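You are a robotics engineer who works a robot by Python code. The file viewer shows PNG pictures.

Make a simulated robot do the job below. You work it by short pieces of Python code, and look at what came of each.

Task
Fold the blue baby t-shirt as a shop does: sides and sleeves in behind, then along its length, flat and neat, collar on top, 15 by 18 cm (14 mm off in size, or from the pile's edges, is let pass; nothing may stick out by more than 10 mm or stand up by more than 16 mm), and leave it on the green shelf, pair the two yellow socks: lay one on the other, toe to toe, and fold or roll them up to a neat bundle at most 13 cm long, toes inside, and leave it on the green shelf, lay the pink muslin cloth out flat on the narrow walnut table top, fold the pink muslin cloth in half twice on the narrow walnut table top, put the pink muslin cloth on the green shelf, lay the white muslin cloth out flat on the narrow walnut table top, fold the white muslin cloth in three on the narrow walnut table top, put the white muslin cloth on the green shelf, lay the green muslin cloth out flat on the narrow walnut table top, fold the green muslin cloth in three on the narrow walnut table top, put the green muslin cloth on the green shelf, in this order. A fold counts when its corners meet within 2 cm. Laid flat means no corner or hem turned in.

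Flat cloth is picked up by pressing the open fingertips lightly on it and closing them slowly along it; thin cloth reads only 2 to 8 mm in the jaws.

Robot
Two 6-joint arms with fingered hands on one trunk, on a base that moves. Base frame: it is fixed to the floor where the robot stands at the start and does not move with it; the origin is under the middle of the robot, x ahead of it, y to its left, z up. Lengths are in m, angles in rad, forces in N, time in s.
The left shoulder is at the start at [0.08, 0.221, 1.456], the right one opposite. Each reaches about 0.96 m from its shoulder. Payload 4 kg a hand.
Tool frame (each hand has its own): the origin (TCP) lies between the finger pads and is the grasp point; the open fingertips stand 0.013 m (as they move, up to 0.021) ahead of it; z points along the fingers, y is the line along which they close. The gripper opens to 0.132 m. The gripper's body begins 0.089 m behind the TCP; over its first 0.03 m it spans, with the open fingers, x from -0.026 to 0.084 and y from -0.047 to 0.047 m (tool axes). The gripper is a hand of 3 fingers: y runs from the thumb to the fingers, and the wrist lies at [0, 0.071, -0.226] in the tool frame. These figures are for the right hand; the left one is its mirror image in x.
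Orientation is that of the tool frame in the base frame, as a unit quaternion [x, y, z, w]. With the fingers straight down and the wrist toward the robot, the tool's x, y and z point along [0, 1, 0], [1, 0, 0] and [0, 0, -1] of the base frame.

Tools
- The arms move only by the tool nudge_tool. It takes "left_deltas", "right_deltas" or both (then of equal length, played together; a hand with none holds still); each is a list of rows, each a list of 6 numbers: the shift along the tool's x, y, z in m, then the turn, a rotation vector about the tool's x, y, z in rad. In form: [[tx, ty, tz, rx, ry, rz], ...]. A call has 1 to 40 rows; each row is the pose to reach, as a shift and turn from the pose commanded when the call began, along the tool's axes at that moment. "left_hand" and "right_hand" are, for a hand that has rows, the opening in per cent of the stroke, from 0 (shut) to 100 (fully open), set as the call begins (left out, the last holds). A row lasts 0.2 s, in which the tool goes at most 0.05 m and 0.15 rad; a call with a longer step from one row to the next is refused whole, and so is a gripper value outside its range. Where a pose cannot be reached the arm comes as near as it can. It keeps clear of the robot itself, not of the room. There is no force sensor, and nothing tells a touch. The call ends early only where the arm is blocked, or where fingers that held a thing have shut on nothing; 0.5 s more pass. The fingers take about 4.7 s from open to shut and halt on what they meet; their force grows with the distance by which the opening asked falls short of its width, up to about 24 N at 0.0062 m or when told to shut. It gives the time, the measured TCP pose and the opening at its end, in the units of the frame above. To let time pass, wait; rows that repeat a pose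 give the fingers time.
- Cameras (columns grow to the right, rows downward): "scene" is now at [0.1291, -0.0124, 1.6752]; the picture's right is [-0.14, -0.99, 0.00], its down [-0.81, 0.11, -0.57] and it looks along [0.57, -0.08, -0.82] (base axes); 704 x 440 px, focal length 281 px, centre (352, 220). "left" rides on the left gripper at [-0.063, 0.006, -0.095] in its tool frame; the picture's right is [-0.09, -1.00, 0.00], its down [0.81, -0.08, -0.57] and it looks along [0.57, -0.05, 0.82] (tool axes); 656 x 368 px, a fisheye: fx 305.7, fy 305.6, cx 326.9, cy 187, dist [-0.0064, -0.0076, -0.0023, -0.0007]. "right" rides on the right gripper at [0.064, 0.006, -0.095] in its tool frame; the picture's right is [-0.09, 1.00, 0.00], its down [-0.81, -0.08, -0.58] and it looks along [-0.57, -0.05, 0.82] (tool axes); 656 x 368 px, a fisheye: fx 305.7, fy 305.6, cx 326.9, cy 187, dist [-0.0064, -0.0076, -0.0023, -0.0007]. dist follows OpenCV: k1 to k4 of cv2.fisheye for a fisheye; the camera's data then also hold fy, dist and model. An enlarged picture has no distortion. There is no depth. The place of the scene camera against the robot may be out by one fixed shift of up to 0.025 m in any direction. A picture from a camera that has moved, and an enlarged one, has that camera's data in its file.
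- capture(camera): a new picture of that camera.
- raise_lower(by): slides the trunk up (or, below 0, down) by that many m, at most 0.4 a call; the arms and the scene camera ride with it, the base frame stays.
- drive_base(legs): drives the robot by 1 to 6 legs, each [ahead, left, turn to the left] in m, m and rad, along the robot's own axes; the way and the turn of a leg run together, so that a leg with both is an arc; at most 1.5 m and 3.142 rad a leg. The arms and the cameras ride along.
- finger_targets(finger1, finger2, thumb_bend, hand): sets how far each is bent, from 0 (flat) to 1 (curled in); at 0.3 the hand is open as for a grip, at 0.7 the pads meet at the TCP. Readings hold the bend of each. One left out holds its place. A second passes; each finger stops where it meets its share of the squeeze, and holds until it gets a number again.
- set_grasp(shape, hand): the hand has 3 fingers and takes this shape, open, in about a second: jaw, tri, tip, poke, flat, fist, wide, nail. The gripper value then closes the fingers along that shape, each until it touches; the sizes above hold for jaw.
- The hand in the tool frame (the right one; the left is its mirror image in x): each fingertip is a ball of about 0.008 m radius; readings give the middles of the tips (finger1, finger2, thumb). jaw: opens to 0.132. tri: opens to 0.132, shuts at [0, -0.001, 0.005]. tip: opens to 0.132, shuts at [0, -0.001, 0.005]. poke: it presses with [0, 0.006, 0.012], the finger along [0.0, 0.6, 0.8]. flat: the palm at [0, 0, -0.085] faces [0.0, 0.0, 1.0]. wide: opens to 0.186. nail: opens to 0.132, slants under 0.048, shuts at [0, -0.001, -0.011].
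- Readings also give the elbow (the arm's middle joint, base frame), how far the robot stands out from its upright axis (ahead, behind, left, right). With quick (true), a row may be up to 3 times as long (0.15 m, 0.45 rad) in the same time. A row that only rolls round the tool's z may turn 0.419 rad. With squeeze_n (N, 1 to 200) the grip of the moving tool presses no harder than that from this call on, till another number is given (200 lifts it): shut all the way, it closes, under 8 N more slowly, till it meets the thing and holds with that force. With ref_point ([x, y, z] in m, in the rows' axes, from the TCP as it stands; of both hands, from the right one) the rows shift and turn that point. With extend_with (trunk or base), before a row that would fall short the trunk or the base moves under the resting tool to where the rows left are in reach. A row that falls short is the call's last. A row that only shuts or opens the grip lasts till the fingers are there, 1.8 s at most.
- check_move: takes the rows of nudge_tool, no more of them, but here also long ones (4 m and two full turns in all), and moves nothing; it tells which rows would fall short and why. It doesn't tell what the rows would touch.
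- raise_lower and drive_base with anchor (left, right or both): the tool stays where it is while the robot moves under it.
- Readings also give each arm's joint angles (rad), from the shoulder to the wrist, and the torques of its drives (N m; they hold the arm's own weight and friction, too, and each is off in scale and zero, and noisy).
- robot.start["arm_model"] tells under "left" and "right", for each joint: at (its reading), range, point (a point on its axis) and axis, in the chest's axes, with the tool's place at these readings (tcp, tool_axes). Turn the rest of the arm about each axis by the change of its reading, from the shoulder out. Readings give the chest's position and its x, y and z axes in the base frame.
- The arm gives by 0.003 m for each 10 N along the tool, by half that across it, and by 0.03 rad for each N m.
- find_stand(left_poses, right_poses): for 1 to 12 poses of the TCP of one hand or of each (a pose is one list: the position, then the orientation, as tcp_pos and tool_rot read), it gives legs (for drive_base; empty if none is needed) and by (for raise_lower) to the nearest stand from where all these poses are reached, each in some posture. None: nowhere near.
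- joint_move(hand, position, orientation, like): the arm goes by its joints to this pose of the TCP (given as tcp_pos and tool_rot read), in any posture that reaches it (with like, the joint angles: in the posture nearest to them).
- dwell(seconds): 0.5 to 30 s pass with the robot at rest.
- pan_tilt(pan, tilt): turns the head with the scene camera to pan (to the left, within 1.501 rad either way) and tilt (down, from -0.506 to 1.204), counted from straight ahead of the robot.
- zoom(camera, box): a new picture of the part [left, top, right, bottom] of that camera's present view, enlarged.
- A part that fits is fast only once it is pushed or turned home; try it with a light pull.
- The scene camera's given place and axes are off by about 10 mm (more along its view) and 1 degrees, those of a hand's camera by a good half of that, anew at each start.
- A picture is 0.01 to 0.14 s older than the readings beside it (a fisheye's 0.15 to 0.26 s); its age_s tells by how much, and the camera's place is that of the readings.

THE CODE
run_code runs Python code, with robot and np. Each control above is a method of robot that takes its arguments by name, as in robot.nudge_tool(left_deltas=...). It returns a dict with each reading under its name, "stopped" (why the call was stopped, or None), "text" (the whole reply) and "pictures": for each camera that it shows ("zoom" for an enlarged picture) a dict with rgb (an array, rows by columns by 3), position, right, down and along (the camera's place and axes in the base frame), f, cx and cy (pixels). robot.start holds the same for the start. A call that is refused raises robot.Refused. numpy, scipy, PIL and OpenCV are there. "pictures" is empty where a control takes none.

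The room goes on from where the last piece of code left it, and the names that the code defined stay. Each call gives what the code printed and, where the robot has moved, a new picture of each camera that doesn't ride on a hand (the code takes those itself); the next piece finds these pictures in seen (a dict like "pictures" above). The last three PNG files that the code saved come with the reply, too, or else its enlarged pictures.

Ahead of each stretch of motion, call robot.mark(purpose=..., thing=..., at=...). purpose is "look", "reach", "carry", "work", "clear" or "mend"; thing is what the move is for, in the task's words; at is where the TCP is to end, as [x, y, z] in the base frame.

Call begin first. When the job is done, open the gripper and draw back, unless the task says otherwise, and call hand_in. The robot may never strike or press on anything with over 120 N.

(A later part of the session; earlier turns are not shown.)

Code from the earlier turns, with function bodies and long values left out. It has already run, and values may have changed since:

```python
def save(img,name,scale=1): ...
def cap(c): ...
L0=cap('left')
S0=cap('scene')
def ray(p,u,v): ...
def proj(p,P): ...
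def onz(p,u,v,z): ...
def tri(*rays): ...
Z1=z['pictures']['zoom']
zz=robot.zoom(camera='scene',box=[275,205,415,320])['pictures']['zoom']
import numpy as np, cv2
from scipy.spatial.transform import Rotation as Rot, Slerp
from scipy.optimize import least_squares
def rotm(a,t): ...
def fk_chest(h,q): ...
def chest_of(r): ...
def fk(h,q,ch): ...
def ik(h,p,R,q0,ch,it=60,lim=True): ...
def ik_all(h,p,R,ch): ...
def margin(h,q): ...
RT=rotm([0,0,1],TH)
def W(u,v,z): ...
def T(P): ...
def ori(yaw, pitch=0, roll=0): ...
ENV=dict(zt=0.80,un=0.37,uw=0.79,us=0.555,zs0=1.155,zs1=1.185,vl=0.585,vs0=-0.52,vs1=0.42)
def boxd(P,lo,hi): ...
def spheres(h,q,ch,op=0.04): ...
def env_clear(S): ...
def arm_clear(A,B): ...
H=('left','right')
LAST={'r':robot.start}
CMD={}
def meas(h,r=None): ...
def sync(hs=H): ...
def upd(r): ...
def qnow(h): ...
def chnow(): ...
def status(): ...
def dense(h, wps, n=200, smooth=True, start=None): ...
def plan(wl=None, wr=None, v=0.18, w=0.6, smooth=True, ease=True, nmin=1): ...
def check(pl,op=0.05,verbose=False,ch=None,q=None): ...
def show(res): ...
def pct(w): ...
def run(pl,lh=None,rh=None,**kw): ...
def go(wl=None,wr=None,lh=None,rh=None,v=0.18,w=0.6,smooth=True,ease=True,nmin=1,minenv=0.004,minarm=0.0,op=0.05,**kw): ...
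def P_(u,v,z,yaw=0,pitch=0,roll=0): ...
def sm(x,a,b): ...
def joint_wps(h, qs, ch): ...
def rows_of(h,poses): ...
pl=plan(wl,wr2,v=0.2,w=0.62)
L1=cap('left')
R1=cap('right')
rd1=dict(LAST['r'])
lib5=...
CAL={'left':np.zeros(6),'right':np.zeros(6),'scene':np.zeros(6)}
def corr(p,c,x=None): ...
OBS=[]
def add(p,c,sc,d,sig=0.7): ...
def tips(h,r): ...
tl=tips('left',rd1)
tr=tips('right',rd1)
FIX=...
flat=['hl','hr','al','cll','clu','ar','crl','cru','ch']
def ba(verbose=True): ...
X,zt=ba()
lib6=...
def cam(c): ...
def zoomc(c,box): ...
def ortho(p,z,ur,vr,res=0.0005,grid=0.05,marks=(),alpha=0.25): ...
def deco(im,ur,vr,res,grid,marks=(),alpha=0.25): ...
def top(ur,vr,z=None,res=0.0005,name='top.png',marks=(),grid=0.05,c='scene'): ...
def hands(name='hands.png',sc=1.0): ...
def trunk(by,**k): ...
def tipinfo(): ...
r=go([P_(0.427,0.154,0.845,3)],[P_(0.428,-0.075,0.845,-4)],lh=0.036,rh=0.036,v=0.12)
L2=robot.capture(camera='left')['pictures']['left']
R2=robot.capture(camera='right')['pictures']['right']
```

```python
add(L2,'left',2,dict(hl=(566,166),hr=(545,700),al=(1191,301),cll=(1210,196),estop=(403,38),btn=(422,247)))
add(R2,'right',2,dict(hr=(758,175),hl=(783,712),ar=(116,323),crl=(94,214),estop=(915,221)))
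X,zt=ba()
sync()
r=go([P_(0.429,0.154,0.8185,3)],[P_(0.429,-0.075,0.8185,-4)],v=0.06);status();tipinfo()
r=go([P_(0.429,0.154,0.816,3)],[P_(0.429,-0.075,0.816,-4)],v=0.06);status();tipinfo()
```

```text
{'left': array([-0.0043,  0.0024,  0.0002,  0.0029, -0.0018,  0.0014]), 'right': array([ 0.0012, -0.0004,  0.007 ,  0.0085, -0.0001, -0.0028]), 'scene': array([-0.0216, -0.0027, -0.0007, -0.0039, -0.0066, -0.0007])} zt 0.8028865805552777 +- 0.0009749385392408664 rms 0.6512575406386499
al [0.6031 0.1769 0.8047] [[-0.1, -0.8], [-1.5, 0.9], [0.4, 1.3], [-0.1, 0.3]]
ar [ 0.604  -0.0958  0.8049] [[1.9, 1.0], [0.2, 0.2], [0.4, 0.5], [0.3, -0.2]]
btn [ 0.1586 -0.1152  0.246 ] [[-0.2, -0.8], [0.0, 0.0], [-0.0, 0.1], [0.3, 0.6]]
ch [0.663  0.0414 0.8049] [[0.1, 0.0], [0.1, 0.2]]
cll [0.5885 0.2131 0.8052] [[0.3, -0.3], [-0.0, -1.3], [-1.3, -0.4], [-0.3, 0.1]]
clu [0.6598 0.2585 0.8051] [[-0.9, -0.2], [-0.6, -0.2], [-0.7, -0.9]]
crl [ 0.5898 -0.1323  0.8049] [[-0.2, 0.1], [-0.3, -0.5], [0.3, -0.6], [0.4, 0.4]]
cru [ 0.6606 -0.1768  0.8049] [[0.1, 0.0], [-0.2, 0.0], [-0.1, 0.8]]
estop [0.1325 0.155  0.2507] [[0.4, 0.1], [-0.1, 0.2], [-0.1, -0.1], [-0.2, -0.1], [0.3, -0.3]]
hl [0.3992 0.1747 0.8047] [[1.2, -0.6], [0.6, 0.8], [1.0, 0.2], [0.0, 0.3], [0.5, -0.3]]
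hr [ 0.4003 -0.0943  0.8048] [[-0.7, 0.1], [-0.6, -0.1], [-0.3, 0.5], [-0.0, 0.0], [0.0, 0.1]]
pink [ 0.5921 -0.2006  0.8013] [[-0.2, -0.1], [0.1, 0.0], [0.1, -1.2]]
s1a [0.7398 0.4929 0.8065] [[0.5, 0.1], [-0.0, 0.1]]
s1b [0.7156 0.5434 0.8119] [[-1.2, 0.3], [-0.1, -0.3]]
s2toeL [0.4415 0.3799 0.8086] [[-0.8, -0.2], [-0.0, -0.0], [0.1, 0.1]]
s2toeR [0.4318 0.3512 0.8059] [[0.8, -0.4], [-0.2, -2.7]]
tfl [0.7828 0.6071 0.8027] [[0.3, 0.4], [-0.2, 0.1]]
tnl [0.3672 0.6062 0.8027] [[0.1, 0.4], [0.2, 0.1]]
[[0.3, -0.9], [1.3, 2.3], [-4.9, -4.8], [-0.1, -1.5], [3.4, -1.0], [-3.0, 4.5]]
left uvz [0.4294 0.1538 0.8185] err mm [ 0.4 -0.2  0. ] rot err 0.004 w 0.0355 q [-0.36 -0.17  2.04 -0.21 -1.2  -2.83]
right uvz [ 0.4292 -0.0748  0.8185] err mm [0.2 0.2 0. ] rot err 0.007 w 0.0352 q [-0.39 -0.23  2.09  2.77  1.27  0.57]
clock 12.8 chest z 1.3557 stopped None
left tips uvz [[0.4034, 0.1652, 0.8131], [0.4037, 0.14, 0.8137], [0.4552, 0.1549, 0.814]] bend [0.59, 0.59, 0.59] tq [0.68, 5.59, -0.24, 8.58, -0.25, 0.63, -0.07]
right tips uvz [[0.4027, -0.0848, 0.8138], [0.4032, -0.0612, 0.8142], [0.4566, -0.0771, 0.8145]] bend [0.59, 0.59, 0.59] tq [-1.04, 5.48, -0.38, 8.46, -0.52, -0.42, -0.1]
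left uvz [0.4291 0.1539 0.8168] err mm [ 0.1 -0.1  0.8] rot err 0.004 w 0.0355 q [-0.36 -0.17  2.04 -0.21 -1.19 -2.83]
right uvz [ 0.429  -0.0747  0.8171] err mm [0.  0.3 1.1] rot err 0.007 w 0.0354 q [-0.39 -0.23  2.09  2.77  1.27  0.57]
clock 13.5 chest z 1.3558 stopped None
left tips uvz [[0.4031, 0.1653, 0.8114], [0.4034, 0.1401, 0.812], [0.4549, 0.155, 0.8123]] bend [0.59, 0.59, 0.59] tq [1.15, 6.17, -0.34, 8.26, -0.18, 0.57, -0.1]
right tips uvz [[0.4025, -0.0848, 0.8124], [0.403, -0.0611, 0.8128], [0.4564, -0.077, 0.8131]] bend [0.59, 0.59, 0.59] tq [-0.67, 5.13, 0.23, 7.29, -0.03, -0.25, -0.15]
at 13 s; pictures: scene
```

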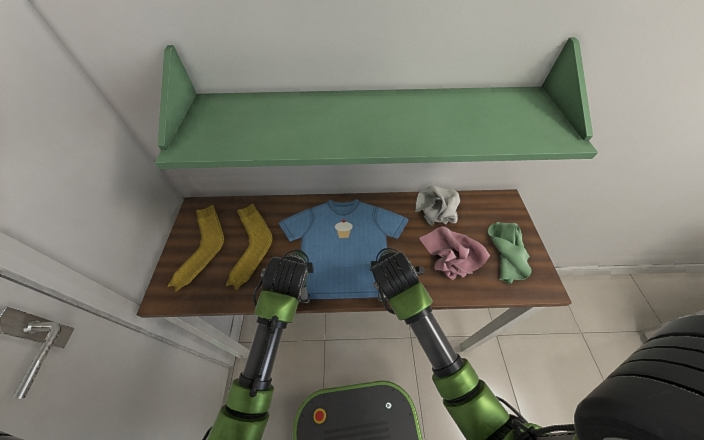

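```python
r=go([P_(0.429,0.154,0.8145,3)],[P_(0.429,-0.075,0.8145,-4)],v=0.06);status();tipinfo()
def hold(n=1,lh=None,rh=None,**kw):
    pl={}
    if lh is not None:pl['left']=[CMD['left']]*n
    if rh is not None:pl['right']=[CMD['right']]*n
    return run(pl,lh,rh,**kw)
r=hold(6,0,0);status();tipinfo();print(r['text'])
a,b=hands(sc=1.2)
```

```text
left uvz [0.4295 0.1538 0.8161] err mm [ 0.5 -0.2  1.6] rot err 0.004 w 0.0362 q [-0.36 -0.17  2.03 -0.21 -1.19 -2.83]
right uvz [ 0.4292 -0.0747  0.8168] err mm [0.2 0.3 2.3] rot err 0.007 w 0.0358 q [-0.39 -0.23  2.09  2.77  1.26  0.57]
clock 14.2 chest z 1.3558 stopped None
left tips uvz [[0.4035, 0.1653, 0.8107], [0.4038, 0.14, 0.8113], [0.4553, 0.1549, 0.8116]] bend [0.59, 0.59, 0.59] tq [0.74, 4.56, -0.25, 7.85, -0.18, 0.42, -0.07]
right tips uvz [[0.4027, -0.0847, 0.8121], [0.4032, -0.0611, 0.8125], [0.4566, -0.077, 0.8128]] bend [0.59, 0.59, 0.59] tq [-1.43, 3.14, -0.03, 6.6, 0.06, -0.18, 0.02]
left uvz [0.4294 0.1537 0.8165] err mm [ 0.4 -0.3  2. ] rot err 0.006 w 0.0 q [-0.36 -0.17  2.04 -0.21 -1.19 -2.83]
right uvz [ 0.4293 -0.0741  0.8169] err mm [0.3 0.9 2.4] rot err 0.008 w 0.0 q [-0.39 -0.23  2.09  2.77  1.26  0.57]
clock 18.0 chest z 1.3557 stopped None
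left tips uvz [[0.4227, 0.1655, 0.8101], [0.4254, 0.1411, 0.8119], [0.4374, 0.1539, 0.8128]] bend [0.71, 0.71, 0.7] tq [1.07, 4.8, -0.18, 7.29, -0.32, 0.33, -0.16]
right tips uvz [[0.4235, -0.085, 0.8118], [0.4241, -0.0608, 0.8126], [0.4348, -0.0744, 0.8126]] bend [0.71, 0.71, 0.7] tq [-0.83, 3.74, -0.41, 6.55, -0.45, -0.02, -0.22]
clock: 18.0
left_tcp_pos: [0.4437, 0.1055, 0.8165]
left_tool_rot: [-0.686, 0.727, -0.003, 0.001]
left_grip_width: 0.0
left_shape: jaw
left_bend: [0.71, 0.71, 0.7]
left_fingertips: [[-0.0121, 0.0061, 0.0063], [0.0124, 0.0047, 0.0046], [0.0002, -0.008, 0.0037]]
left_joint angles: [-0.363, -0.171, 0.0, 2.035, -0.208, -1.19, -2.826]
left_joint torques: [1.07, 4.8, -0.18, 7.29, -0.32, 0.33, -0.16]
left_elbow: [0.055, 0.23, 0.98]
right_tcp_pos: [0.4185, -0.1209, 0.8169]
right_tool_rot: [-0.643, 0.765, 0.001, 0.001]
right_grip_width: 0.0
right_shape: jaw
right_bend: [0.71, 0.71, 0.7]
right_fingertips: [[0.0113, 0.0051, 0.0051], [-0.0129, 0.006, 0.0043], [0.0, -0.0055, 0.0043]]
right_joint angles: [-0.393, -0.23, 0.0, 2.089, 2.773, 1.26, 0.572]
right_joint torques: [-0.83, 3.74, -0.41, 6.55, -0.45, -0.02, -0.22]
right_elbow: [0.035, -0.239, 0.982]
left joints allow a turn about the tool's z of: [0.0, -1.396]
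right joints allow a turn about the tool's z of: [1.222, 0.0]
trunk travel left (down, up): [-0.608, 0.232]
robot x, y, heading: [-0.0017, 0.002, 0.0]
stands out: [0.5, 0.29, 0.31, 0.31]
chest position: [0.0007, 0.0001, 1.3557]
chest axes: [[1.0, 0.0, -0.0005], [0.0, 1.0, -0.0001], [0.0005, 0.0001, 1.0]]
head pan, tilt: [-0.138, 0.958]
at 18 s; pictures: scene, hands.png
```

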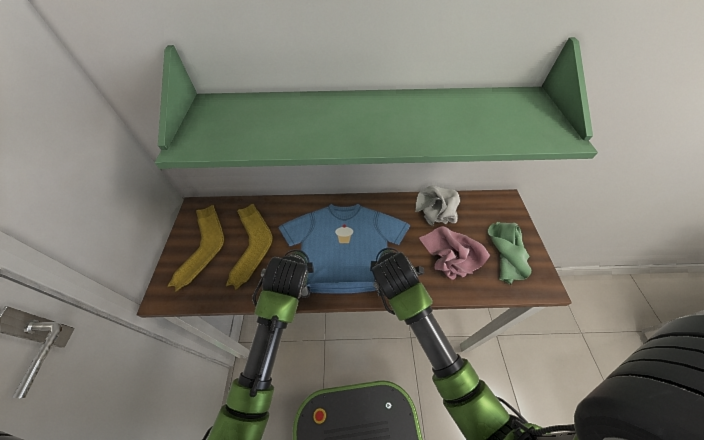

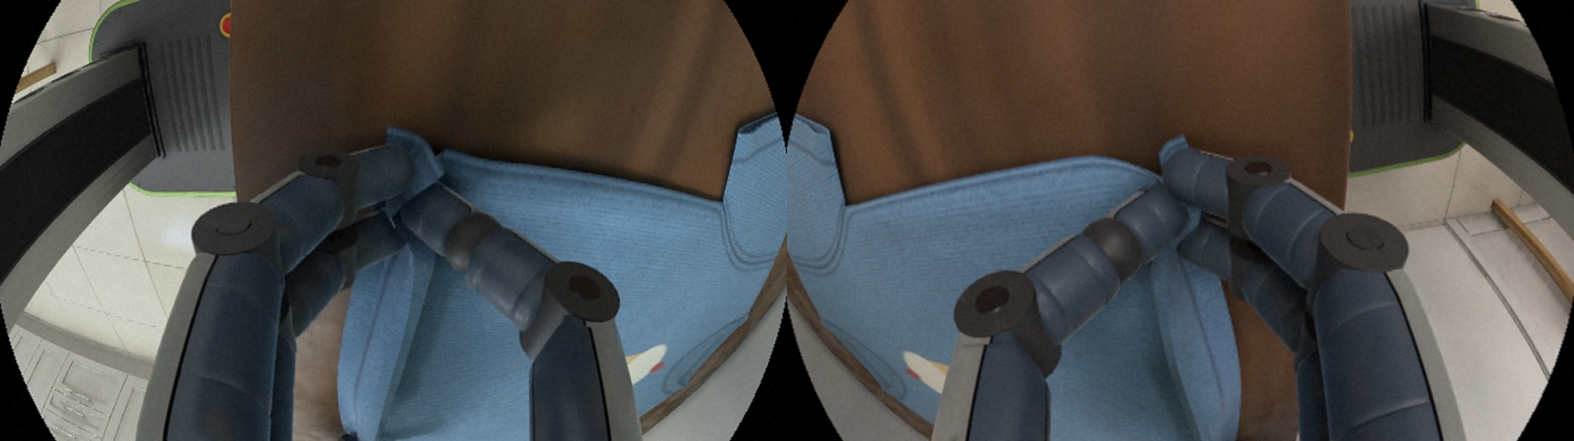

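```python
a=zoomc('left',[260,70,440,220]);b=zoomc('right',[240,70,420,220]);save(np.hstack([a['rgb'],b['rgb']]),'g.png')
ch=chnow()
for dz in(0,0.1,0.2):
  for db in(0,0.1):
    c2=(ch[0]+[-db,0,dz],ch[1])
    for u,zz_ in((0.32,1.16),(0.32,0.92)):
        out=[]
        for pitch in(0,15,30,45):
            ok=[]
            for h,v,yaw in(('left',0.154,3),('right',-0.075,-4)):
                q,e=ik(h,*P_(u,v,zz_,yaw,pitch),qnow(h),c2);ok.append(round(float(margin(h,q)),2) if e<1e-3 else None)
            out.append((pitch,ok))
        print(dz,db,u,zz_,out)
```

```text
0 0 0.32 1.16 [(0, [None, None]), (15, [None, None]), (30, [None, None]), (45, [None, None])]
0 0 0.32 0.92 [(0, [0.06, 0.05]), (15, [0.02, 0.04]), (30, [0.07, 0.11]), (45, [0.19, 0.24])]
0 0.1 0.32 1.16 [(0, [None, None]), (15, [None, None]), (30, [None, None]), (45, [None, None])]
0 0.1 0.32 0.92 [(0, [0.08, 0.1]), (15, [0.17, 0.19]), (30, [0.2, 0.21]), (45, [0.28, 0.31])]
0.1 0 0.32 1.16 [(0, [None, None]), (15, [None, None]), (30, [None, None]), (45, [None, None])]
0.1 0 0.32 0.92 [(0, [0.31, 0.23]), (15, [0.3, 0.31]), (30, [0.37, 0.4]), (45, [0.41, 0.47])]
0.1 0.1 0.32 1.16 [(0, [None, None]), (15, [None, None]), (30, [None, None]), (45, [None, None])]
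0.1 0.1 0.32 0.92 [(0, [0.14, 0.12]), (15, [0.28, 0.39]), (30, [0.48, 0.49]), (45, [0.59, 0.62])]
0.2 0 0.32 1.16 [(0, [None, None]), (15, [None, None]), (30, [None, 0.0]), (45, [0.07, 0.13])]
0.2 0 0.32 0.92 [(0, [0.42, 0.29]), (15, [0.59, 0.61]), (30, [0.53, 0.59]), (45, [0.54, 0.47])]
0.2 0.1 0.32 1.16 [(0, [0.06, 0.11]), (15, [0.12, 0.11]), (30, [0.1, 0.12]), (45, [0.17, 0.2])]
0.2 0.1 0.32 0.92 [(0, [0.21, 0.17]), (15, [0.45, 0.54]), (30, [0.73, 0.74]), (45, [0.7, 0.74])]
at 18 s; pictures: g.png
```

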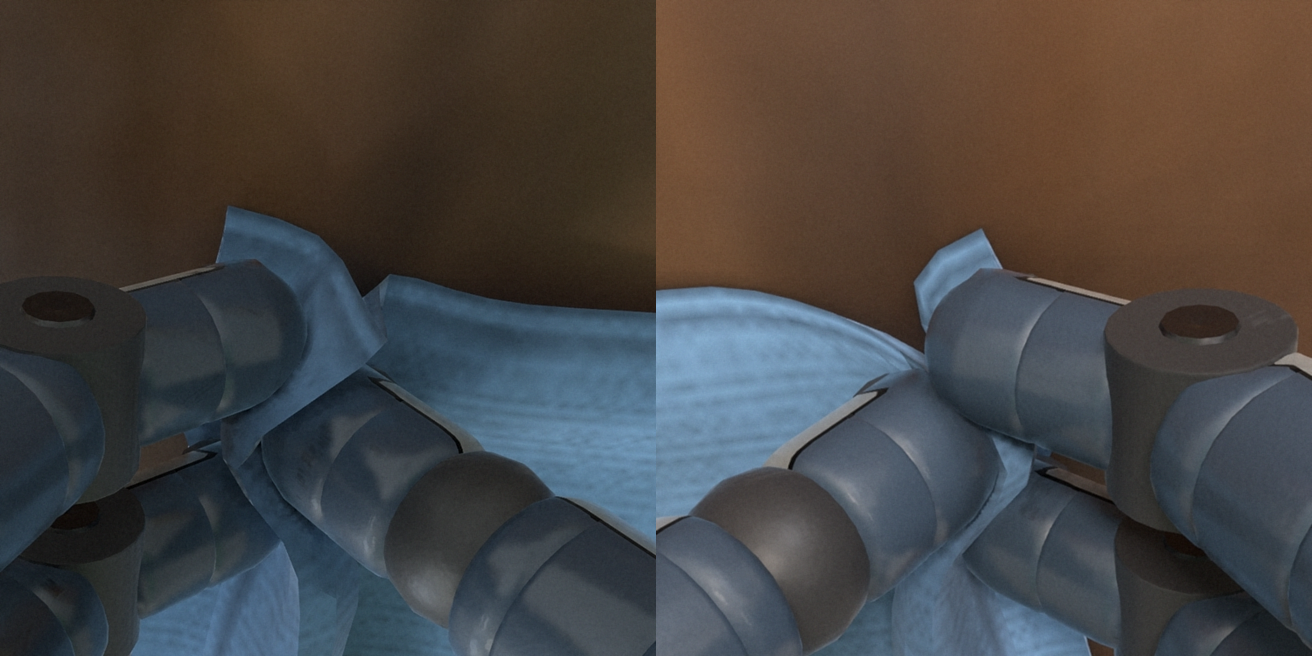

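```python
robot.mark(purpose='work',thing='blue baby t-shirt (turn it face down)',at=W(0.315,0.154,0.94).tolist())
r=go([P_(0.425,0.154,0.85,3,3),P_(0.385,0.154,0.915,4,25),P_(0.315,0.154,0.94,5,45)],[P_(0.425,-0.075,0.85,-4,3),P_(0.385,-0.075,0.915,-5,25),P_(0.315,-0.075,0.94,-6,45)],v=0.1,w=0.45,op=0.0);status()
a,b=hands(sc=1.2)
```

```text
left uvz [0.3144 0.1544 0.9404] err mm [-0.6  0.4  0.4] rot err 0.002 w 0.0 q [-1.13 -0.82  2.44 -1.45 -1.09 -1.61]
right uvz [ 0.3143 -0.0758  0.94  ] err mm [-0.7 -0.8  0. ] rot err 0.01 w 0.0 q [-1.45 -0.67  2.39  1.65  1.64  1.51]
clock 21.6 chest z 1.3557 stopped None
at 22 s; pictures: scene, hands.png
```

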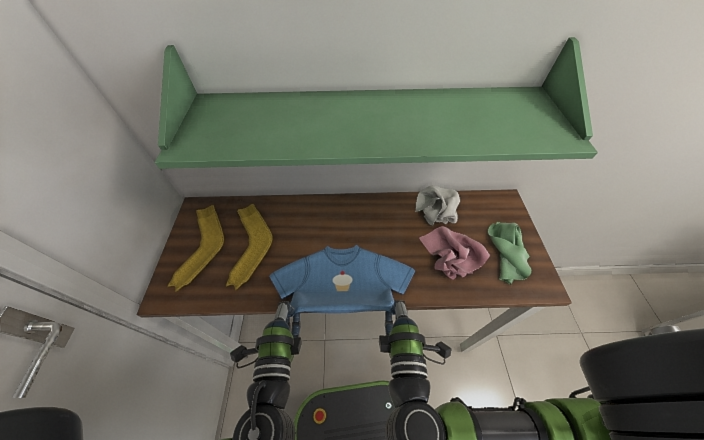

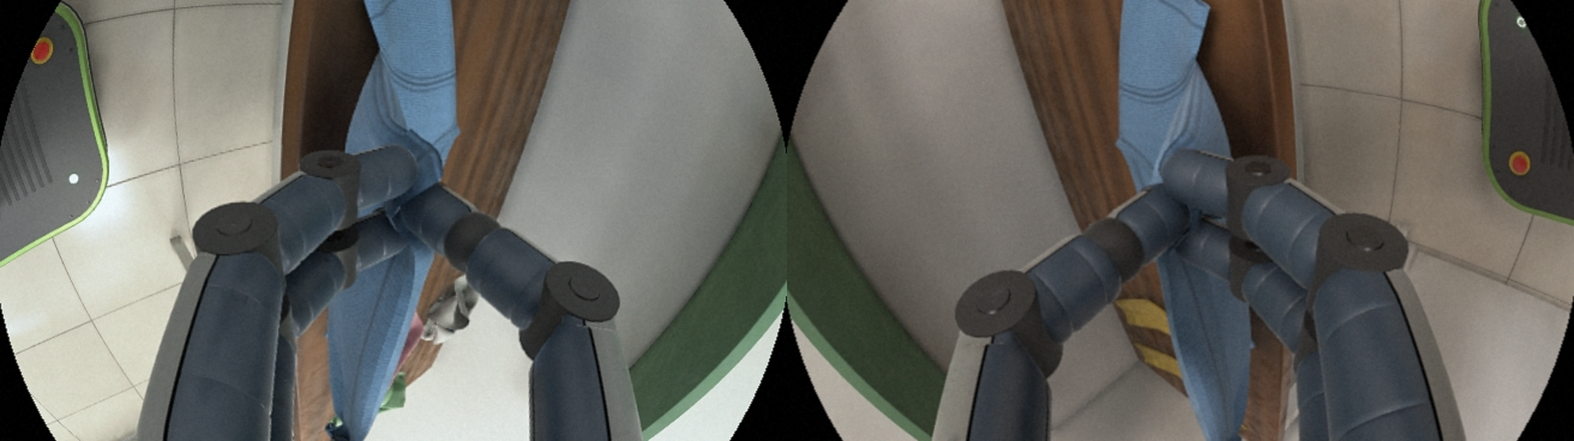

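```python
r=trunk(0.22);status();print(r['left_elbow'],r['right_elbow'])
a,b=hands(sc=1.2)
zp=zoomc('scene',[230,220,470,400])
```

```text
left uvz [0.3142 0.1545 1.1589] err mm [0. 0. 0.] rot err 0.0 w 0.0 q [-1.13 -0.82  2.44 -1.45 -1.09 -1.61]
right uvz [ 0.3153 -0.0755  1.1579] err mm [0. 0. 0.] rot err 0.0 w 0.0 q [-1.45 -0.67  2.38  1.66  1.63  1.52]
clock 24.7 chest z 1.5753 stopped None
[-0.026, 0.446, 1.292] [0.0551, -0.423, 1.258]
at 25 s; pictures: scene, hands.png
```

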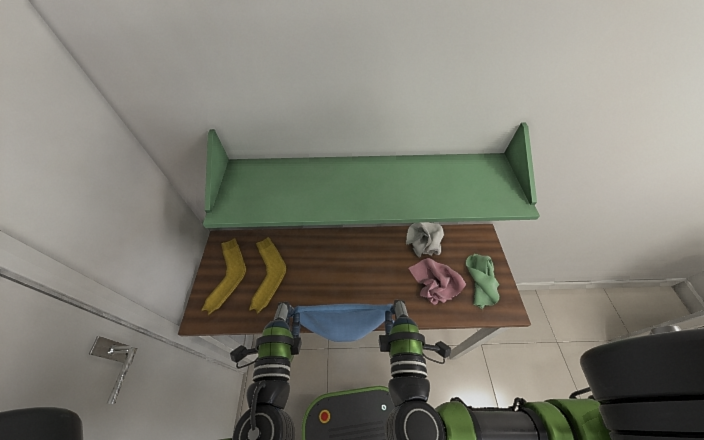

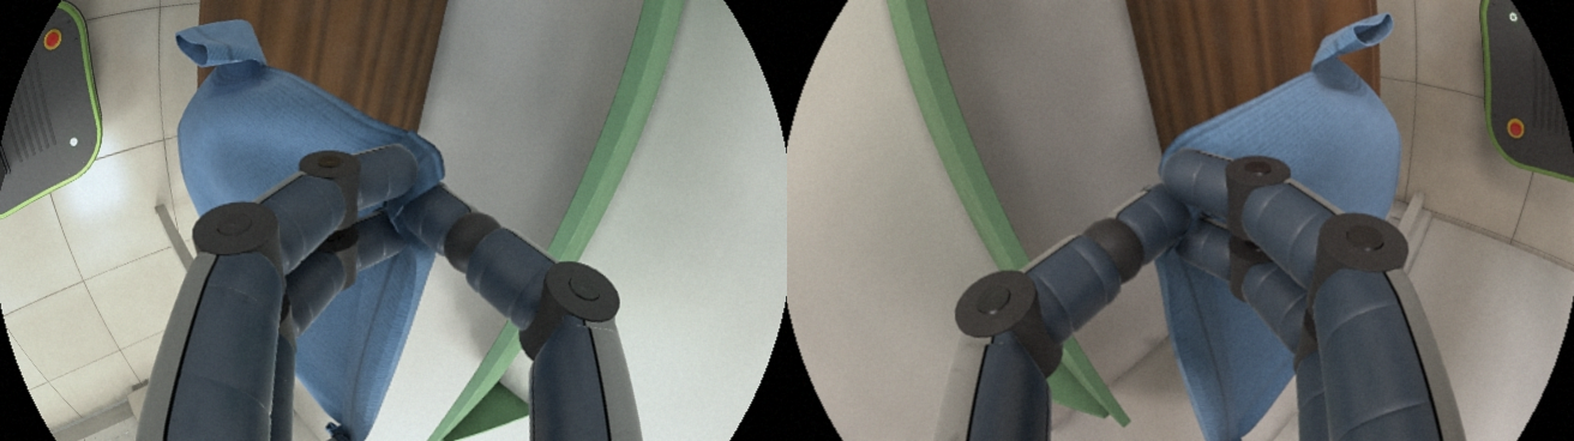

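```python
for h,p,pts in(('left',a,[(264/1.2,66/1.2),(181/1.2,130/1.2),(180/1.2,36/1.2)]),('right',b,[((1312-787)/1.2,69/1.2),((1400-787)/1.2,140/1.2),((1391-787)/1.2,16/1.2)])):
    for uv in pts:
        o,d=ray(p,*uv);print(h,[np.round(T(o+d*(z_-o[2])/d[2]),3).tolist() for z_ in(0.98,0.93,0.85)])
save(zp['rgb'],'z.png',1.5)
a2=zoomc('left',[100,0,400,200]);b2=zoomc('right',[270,0,570,200]);save(np.hstack([a2['rgb'],b2['rgb']]),'g.png')
```

```text
left [[0.357, 0.16, 0.98], [0.382, 0.148, 0.93], [0.423, 0.129, 0.85]]
left [[0.294, 0.123, 0.98], [0.306, 0.104, 0.93], [0.325, 0.073, 0.85]]
left [[0.294, 0.187, 0.98], [0.307, 0.181, 0.93], [0.326, 0.171, 0.85]]
right [[0.361, -0.076, 0.98], [0.386, -0.063, 0.93], [0.426, -0.043, 0.85]]
right [[0.295, -0.035, 0.98], [0.306, -0.014, 0.93], [0.323, 0.02, 0.85]]
right [[0.302, -0.116, 0.98], [0.314, -0.112, 0.93], [0.334, -0.106, 0.85]]
at 28 s; pictures: z.png, g.png
```

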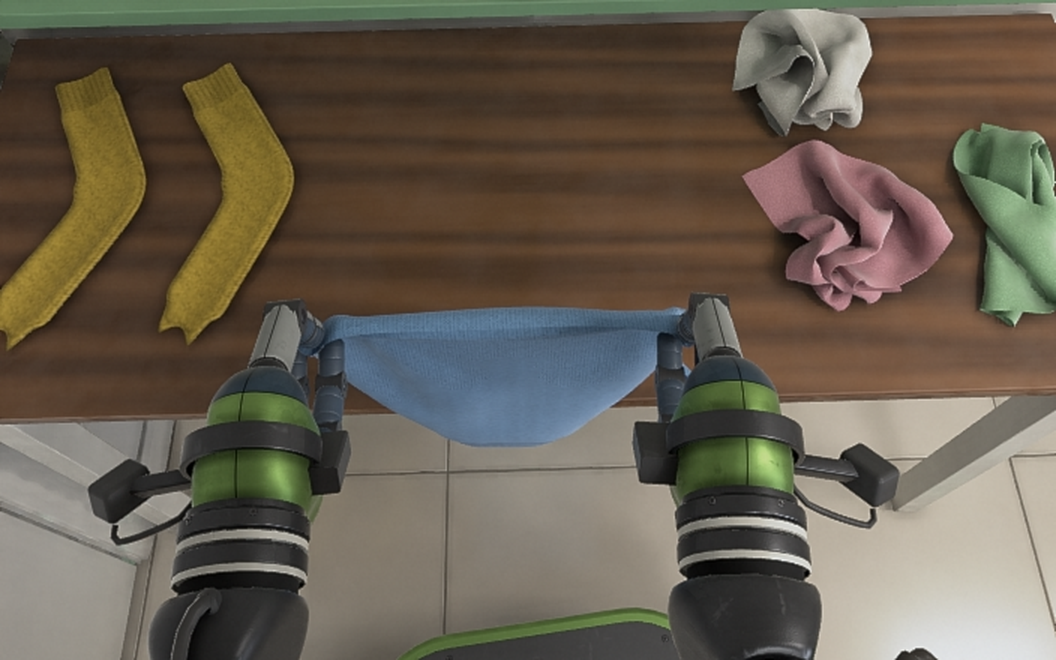

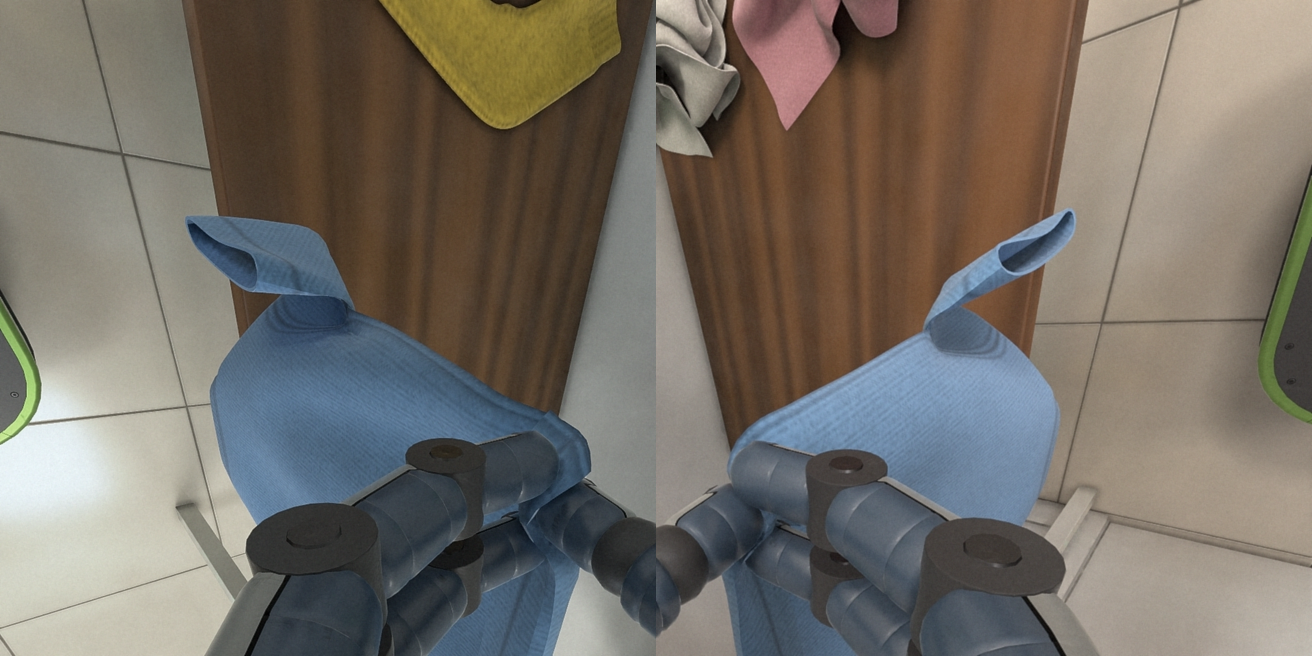

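```python
robot.mark(purpose='work',thing='blue baby t-shirt (turn it face down)',at=W(0.70,0.154,0.83).tolist())
r=trunk(-0.22);status()
wl=[P_(0.42,0.154,0.895,5,28),P_(0.56,0.154,0.86,6,18)];wr=[P_(0.42,-0.075,0.895,-7,28),P_(0.56,-0.075,0.86,-10,18)]
r=go(wl,wr,v=0.13,w=0.4,op=0.0);status()
a,b=hands(sc=1.2)
```

```text
left uvz [0.3148 0.1539 0.9412] err mm [0. 0. 0.] rot err 0.0 w 0.0 q [-1.13 -0.82  2.44 -1.45 -1.09 -1.61]
right uvz [ 0.3153 -0.0755  0.9404] err mm [0. 0. 0.] rot err 0.0 w 0.0 q [-1.45 -0.67  2.39  1.65  1.63  1.51]
clock 30.8 chest z 1.3559 stopped None
left uvz [0.5605 0.1536 0.8591] err mm [ 0.5 -0.4 -0.9] rot err 0.004 w 0.0 q [-0.33  0.    1.89 -0.32 -0.92 -2.75]
right uvz [ 0.56   -0.0754  0.859 ] err mm [ 0.  -0.4 -1. ] rot err 0.004 w 0.0 q [-0.33 -0.06  1.96  2.58  1.04  0.7 ]
clock 33.8 chest z 1.356 stopped None
at 34 s; pictures: scene, hands.png
```

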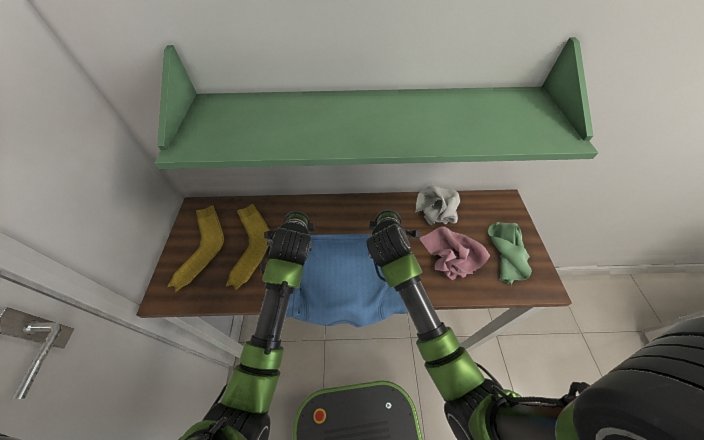

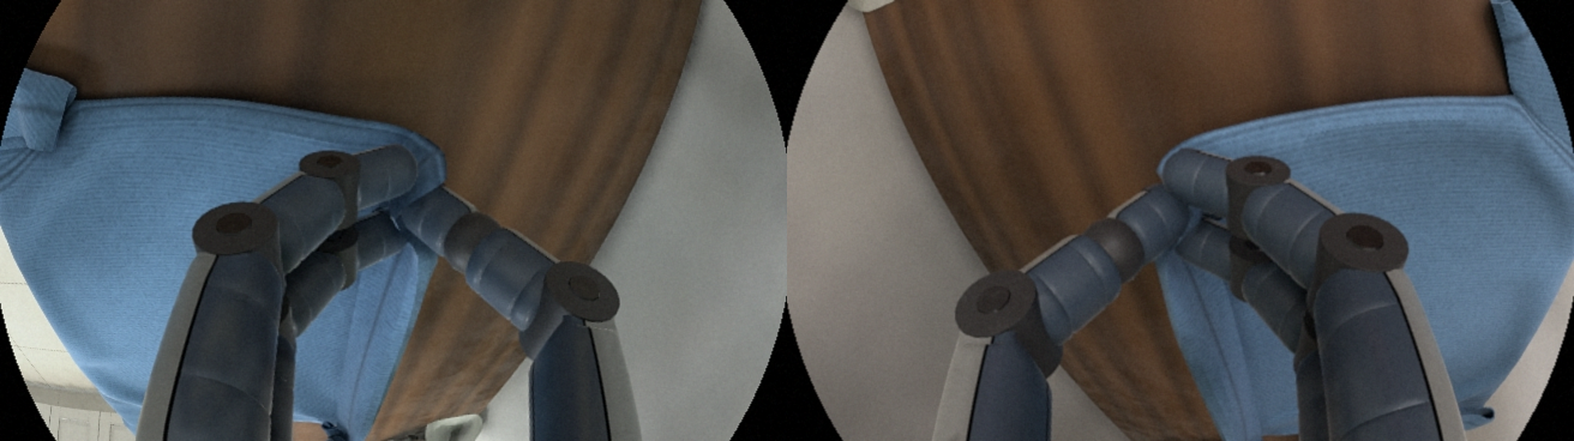

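```python
r=go([P_(0.705,0.154,0.832,6,5)],[P_(0.705,-0.075,0.832,-13,5)],v=0.12,w=0.4,op=0.0);status()
a,b=hands(sc=1.2)
zp=top((0.33,0.80),(-0.25,0.33),res=0.0006)
```

```text
left uvz [0.7056 0.1531 0.8313] err mm [ 0.6 -0.9 -0.7] rot err 0.006 w 0.0 q [-0.26  0.52  1.17 -0.21 -0.92 -2.83]
right uvz [ 0.7049 -0.0758  0.8318] err mm [-0.1 -0.8 -0.2] rot err 0.007 w 0.0 q [-0.18  0.42  1.33  2.74  1.06  0.6 ]
clock 37.0 chest z 1.356 stopped None
at 37 s; pictures: scene, hands.png, top.png
```

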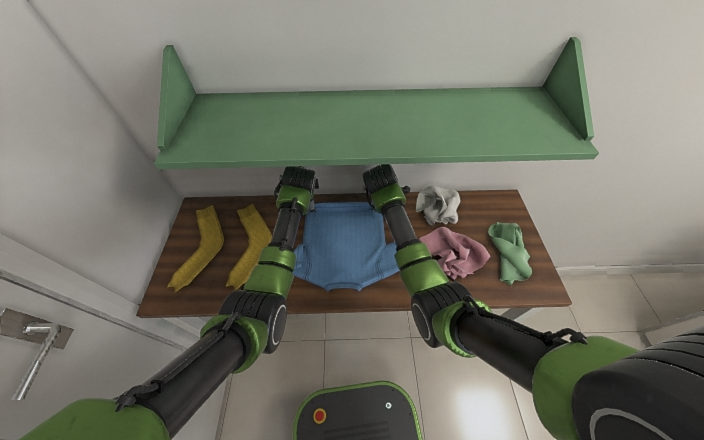

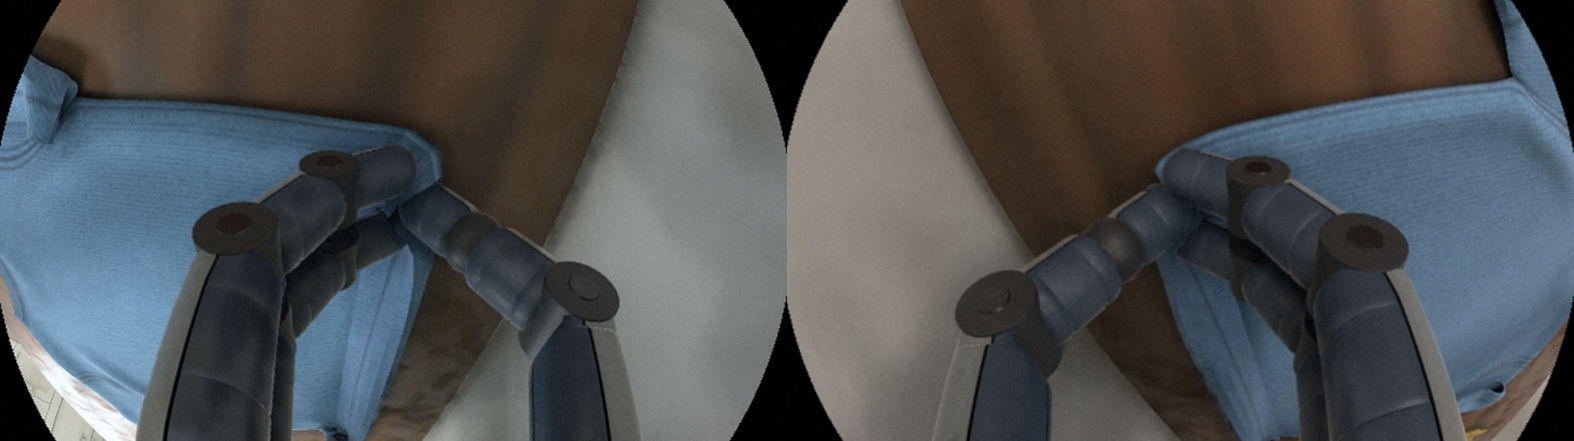

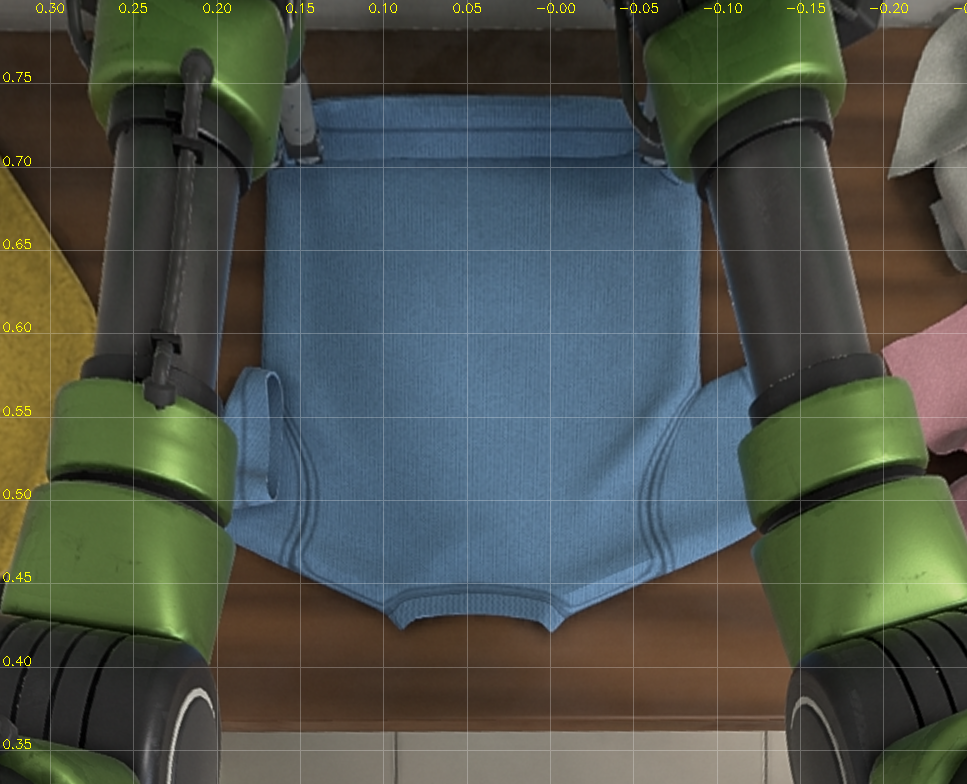

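```python
robot.mark(purpose='clear',thing='blue baby t-shirt (hem)',at=W(0.62,0.16,0.90).tolist())
pl=plan([P_(0.70,0.154,0.865,6,10),P_(0.62,0.16,0.885,6,15)],[P_(0.70,-0.075,0.865,-13,10),P_(0.62,-0.08,0.885,-12,15)],v=0.1)
pl={h:[CMD[h]]*5+pl[h] for h in H};show(check(pl))
r=run(pl,0.036,0.036);status()
a,b=hands(sc=1.2)
zp=top((0.33,0.80),(-0.25,0.33),res=0.0006)
```

```text
{'ik': 0, 'mar': (0.12, 'right', 0, [-0.18, 0.43, 1.31, 2.75, 1.05, 0.6]), 'env': (0.014, 'fing', 'wall', 'left', 0), 'arm': (0.078, 'wrist', 'wrist', 0), 'jump': 0.11, 'N': 13} {'left': [-0.28, 0.2, 1.74, -0.24, -1.01, -2.83], 'right': [-0.25, 0.13, 1.83, 2.67, 1.12, 0.6]}
left uvz [0.621  0.1594 0.8844] err mm [ 1.  -0.6 -0.6] rot err 0.005 w 0.0381 q [-0.28  0.2   1.75 -0.24 -1.01 -2.83]
right uvz [ 0.6208 -0.0805  0.8849] err mm [ 0.8 -0.5 -0.1] rot err 0.002 w 0.0373 q [-0.24  0.13  1.84  2.68  1.13  0.6 ]
clock 40.8 chest z 1.356 stopped None
at 41 s; pictures: scene, hands.png, top.png
```

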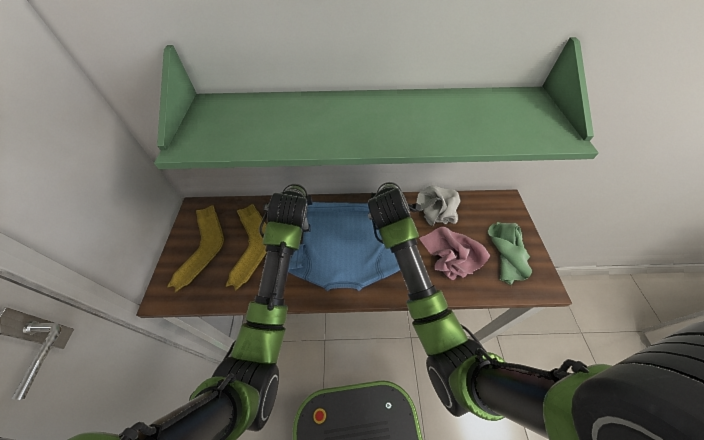

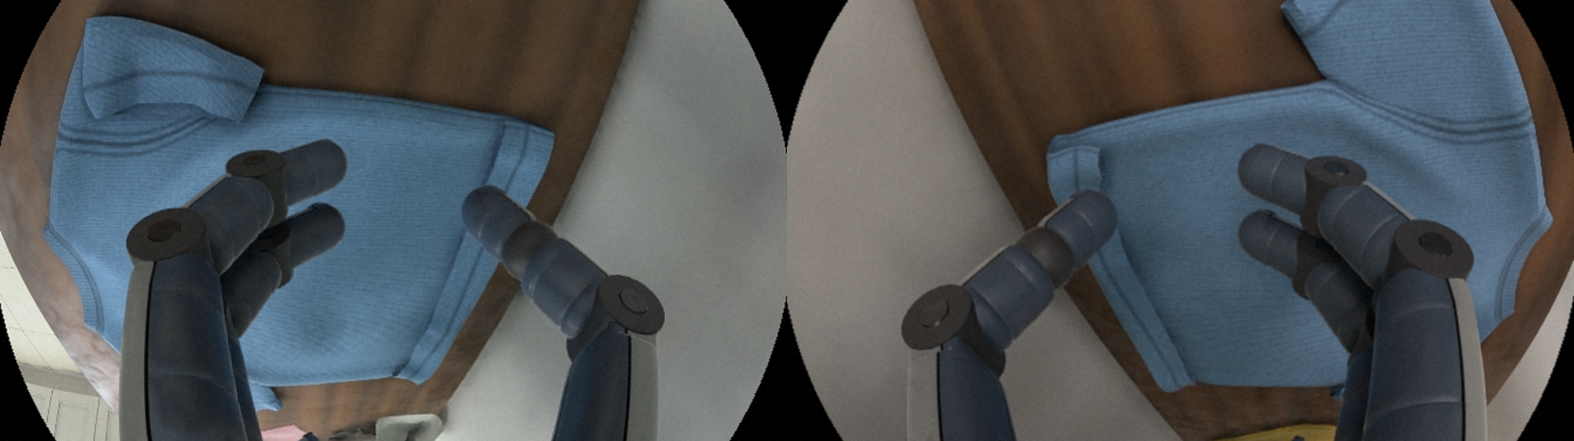

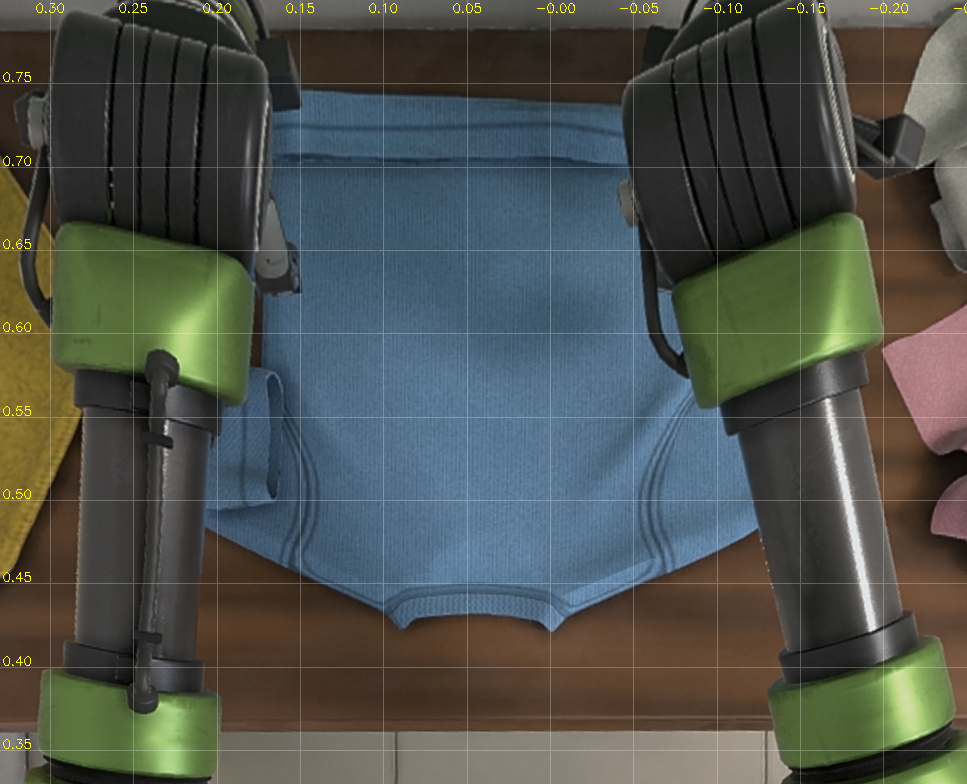

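```python
a2=zoomc('left',[350,70,500,220]);b2=zoomc('right',[180,80,330,230]);save(np.hstack([a2['rgb'],b2['rgb']]),'g.png')
a3=zoomc('left',[40,0,260,140]);save(a3['rgb'],'g2.png',1.3)
z4=zoomc('scene',[295,190,385,235]);save(z4['rgb'],'g3.png',1.5)
# heights: lip edge and fold, seen from both hands
print('left corner lip tip',tri(ray(a,503/1.2,118/1.2),ray(b,(1166-787)/1.2,389/1.2)))
for nm,ua,ub in(('Lfold',(554,134),(1165,390)),('Ltip',(503,118),(1195,384)),('Rfold',(418,383),(1053,139)),('Rtip',(393,376),(1100,147))):
    P,e=tri(ray(a,ua[0]/1.2,ua[1]/1.2),ray(b,(ub[0]-787)/1.2,ub[1]/1.2));print(nm,T(P),e)
for nm,ua,us in(('cuffA',(245,121),(0.577,0.168)),('cuffB',(95,118),(0.499,0.166))):
    o=zp['position'];d=W(us[0],us[1],0.806)-o
    P,e=tri(ray(a,ua[0]/1.2,ua[1]/1.2),(o,d/np.linalg.norm(d)));print(nm,T(P),e)
```

```text
left corner lip tip (array([0.7322, 0.0869, 0.809 ]), [0.01580323731664418, 0.015803237316644177])
Lfold [0.7331 0.17   0.8169] [0.0007952895451997782, 0.0007952895451999929]
Ltip [0.703  0.1703 0.8065] [0.0019573541192328936, 0.00195735411923289]
Rfold [ 0.7115 -0.0918  0.8141] [0.001544082286210076, 0.001544082286209927]
Rtip [ 0.6857 -0.0794  0.81  ] [0.00018081805284113922, 0.00018081805284105119]
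cuffA [0.567  0.1641 0.8242] [0.0006840184272355282, 0.0006840184272354977]
cuffB [0.4926 0.1644 0.8187] [0.0008039857630021569, 0.0008039857630021771]
at 41 s; pictures: g.png, g2.png, g3.png
```

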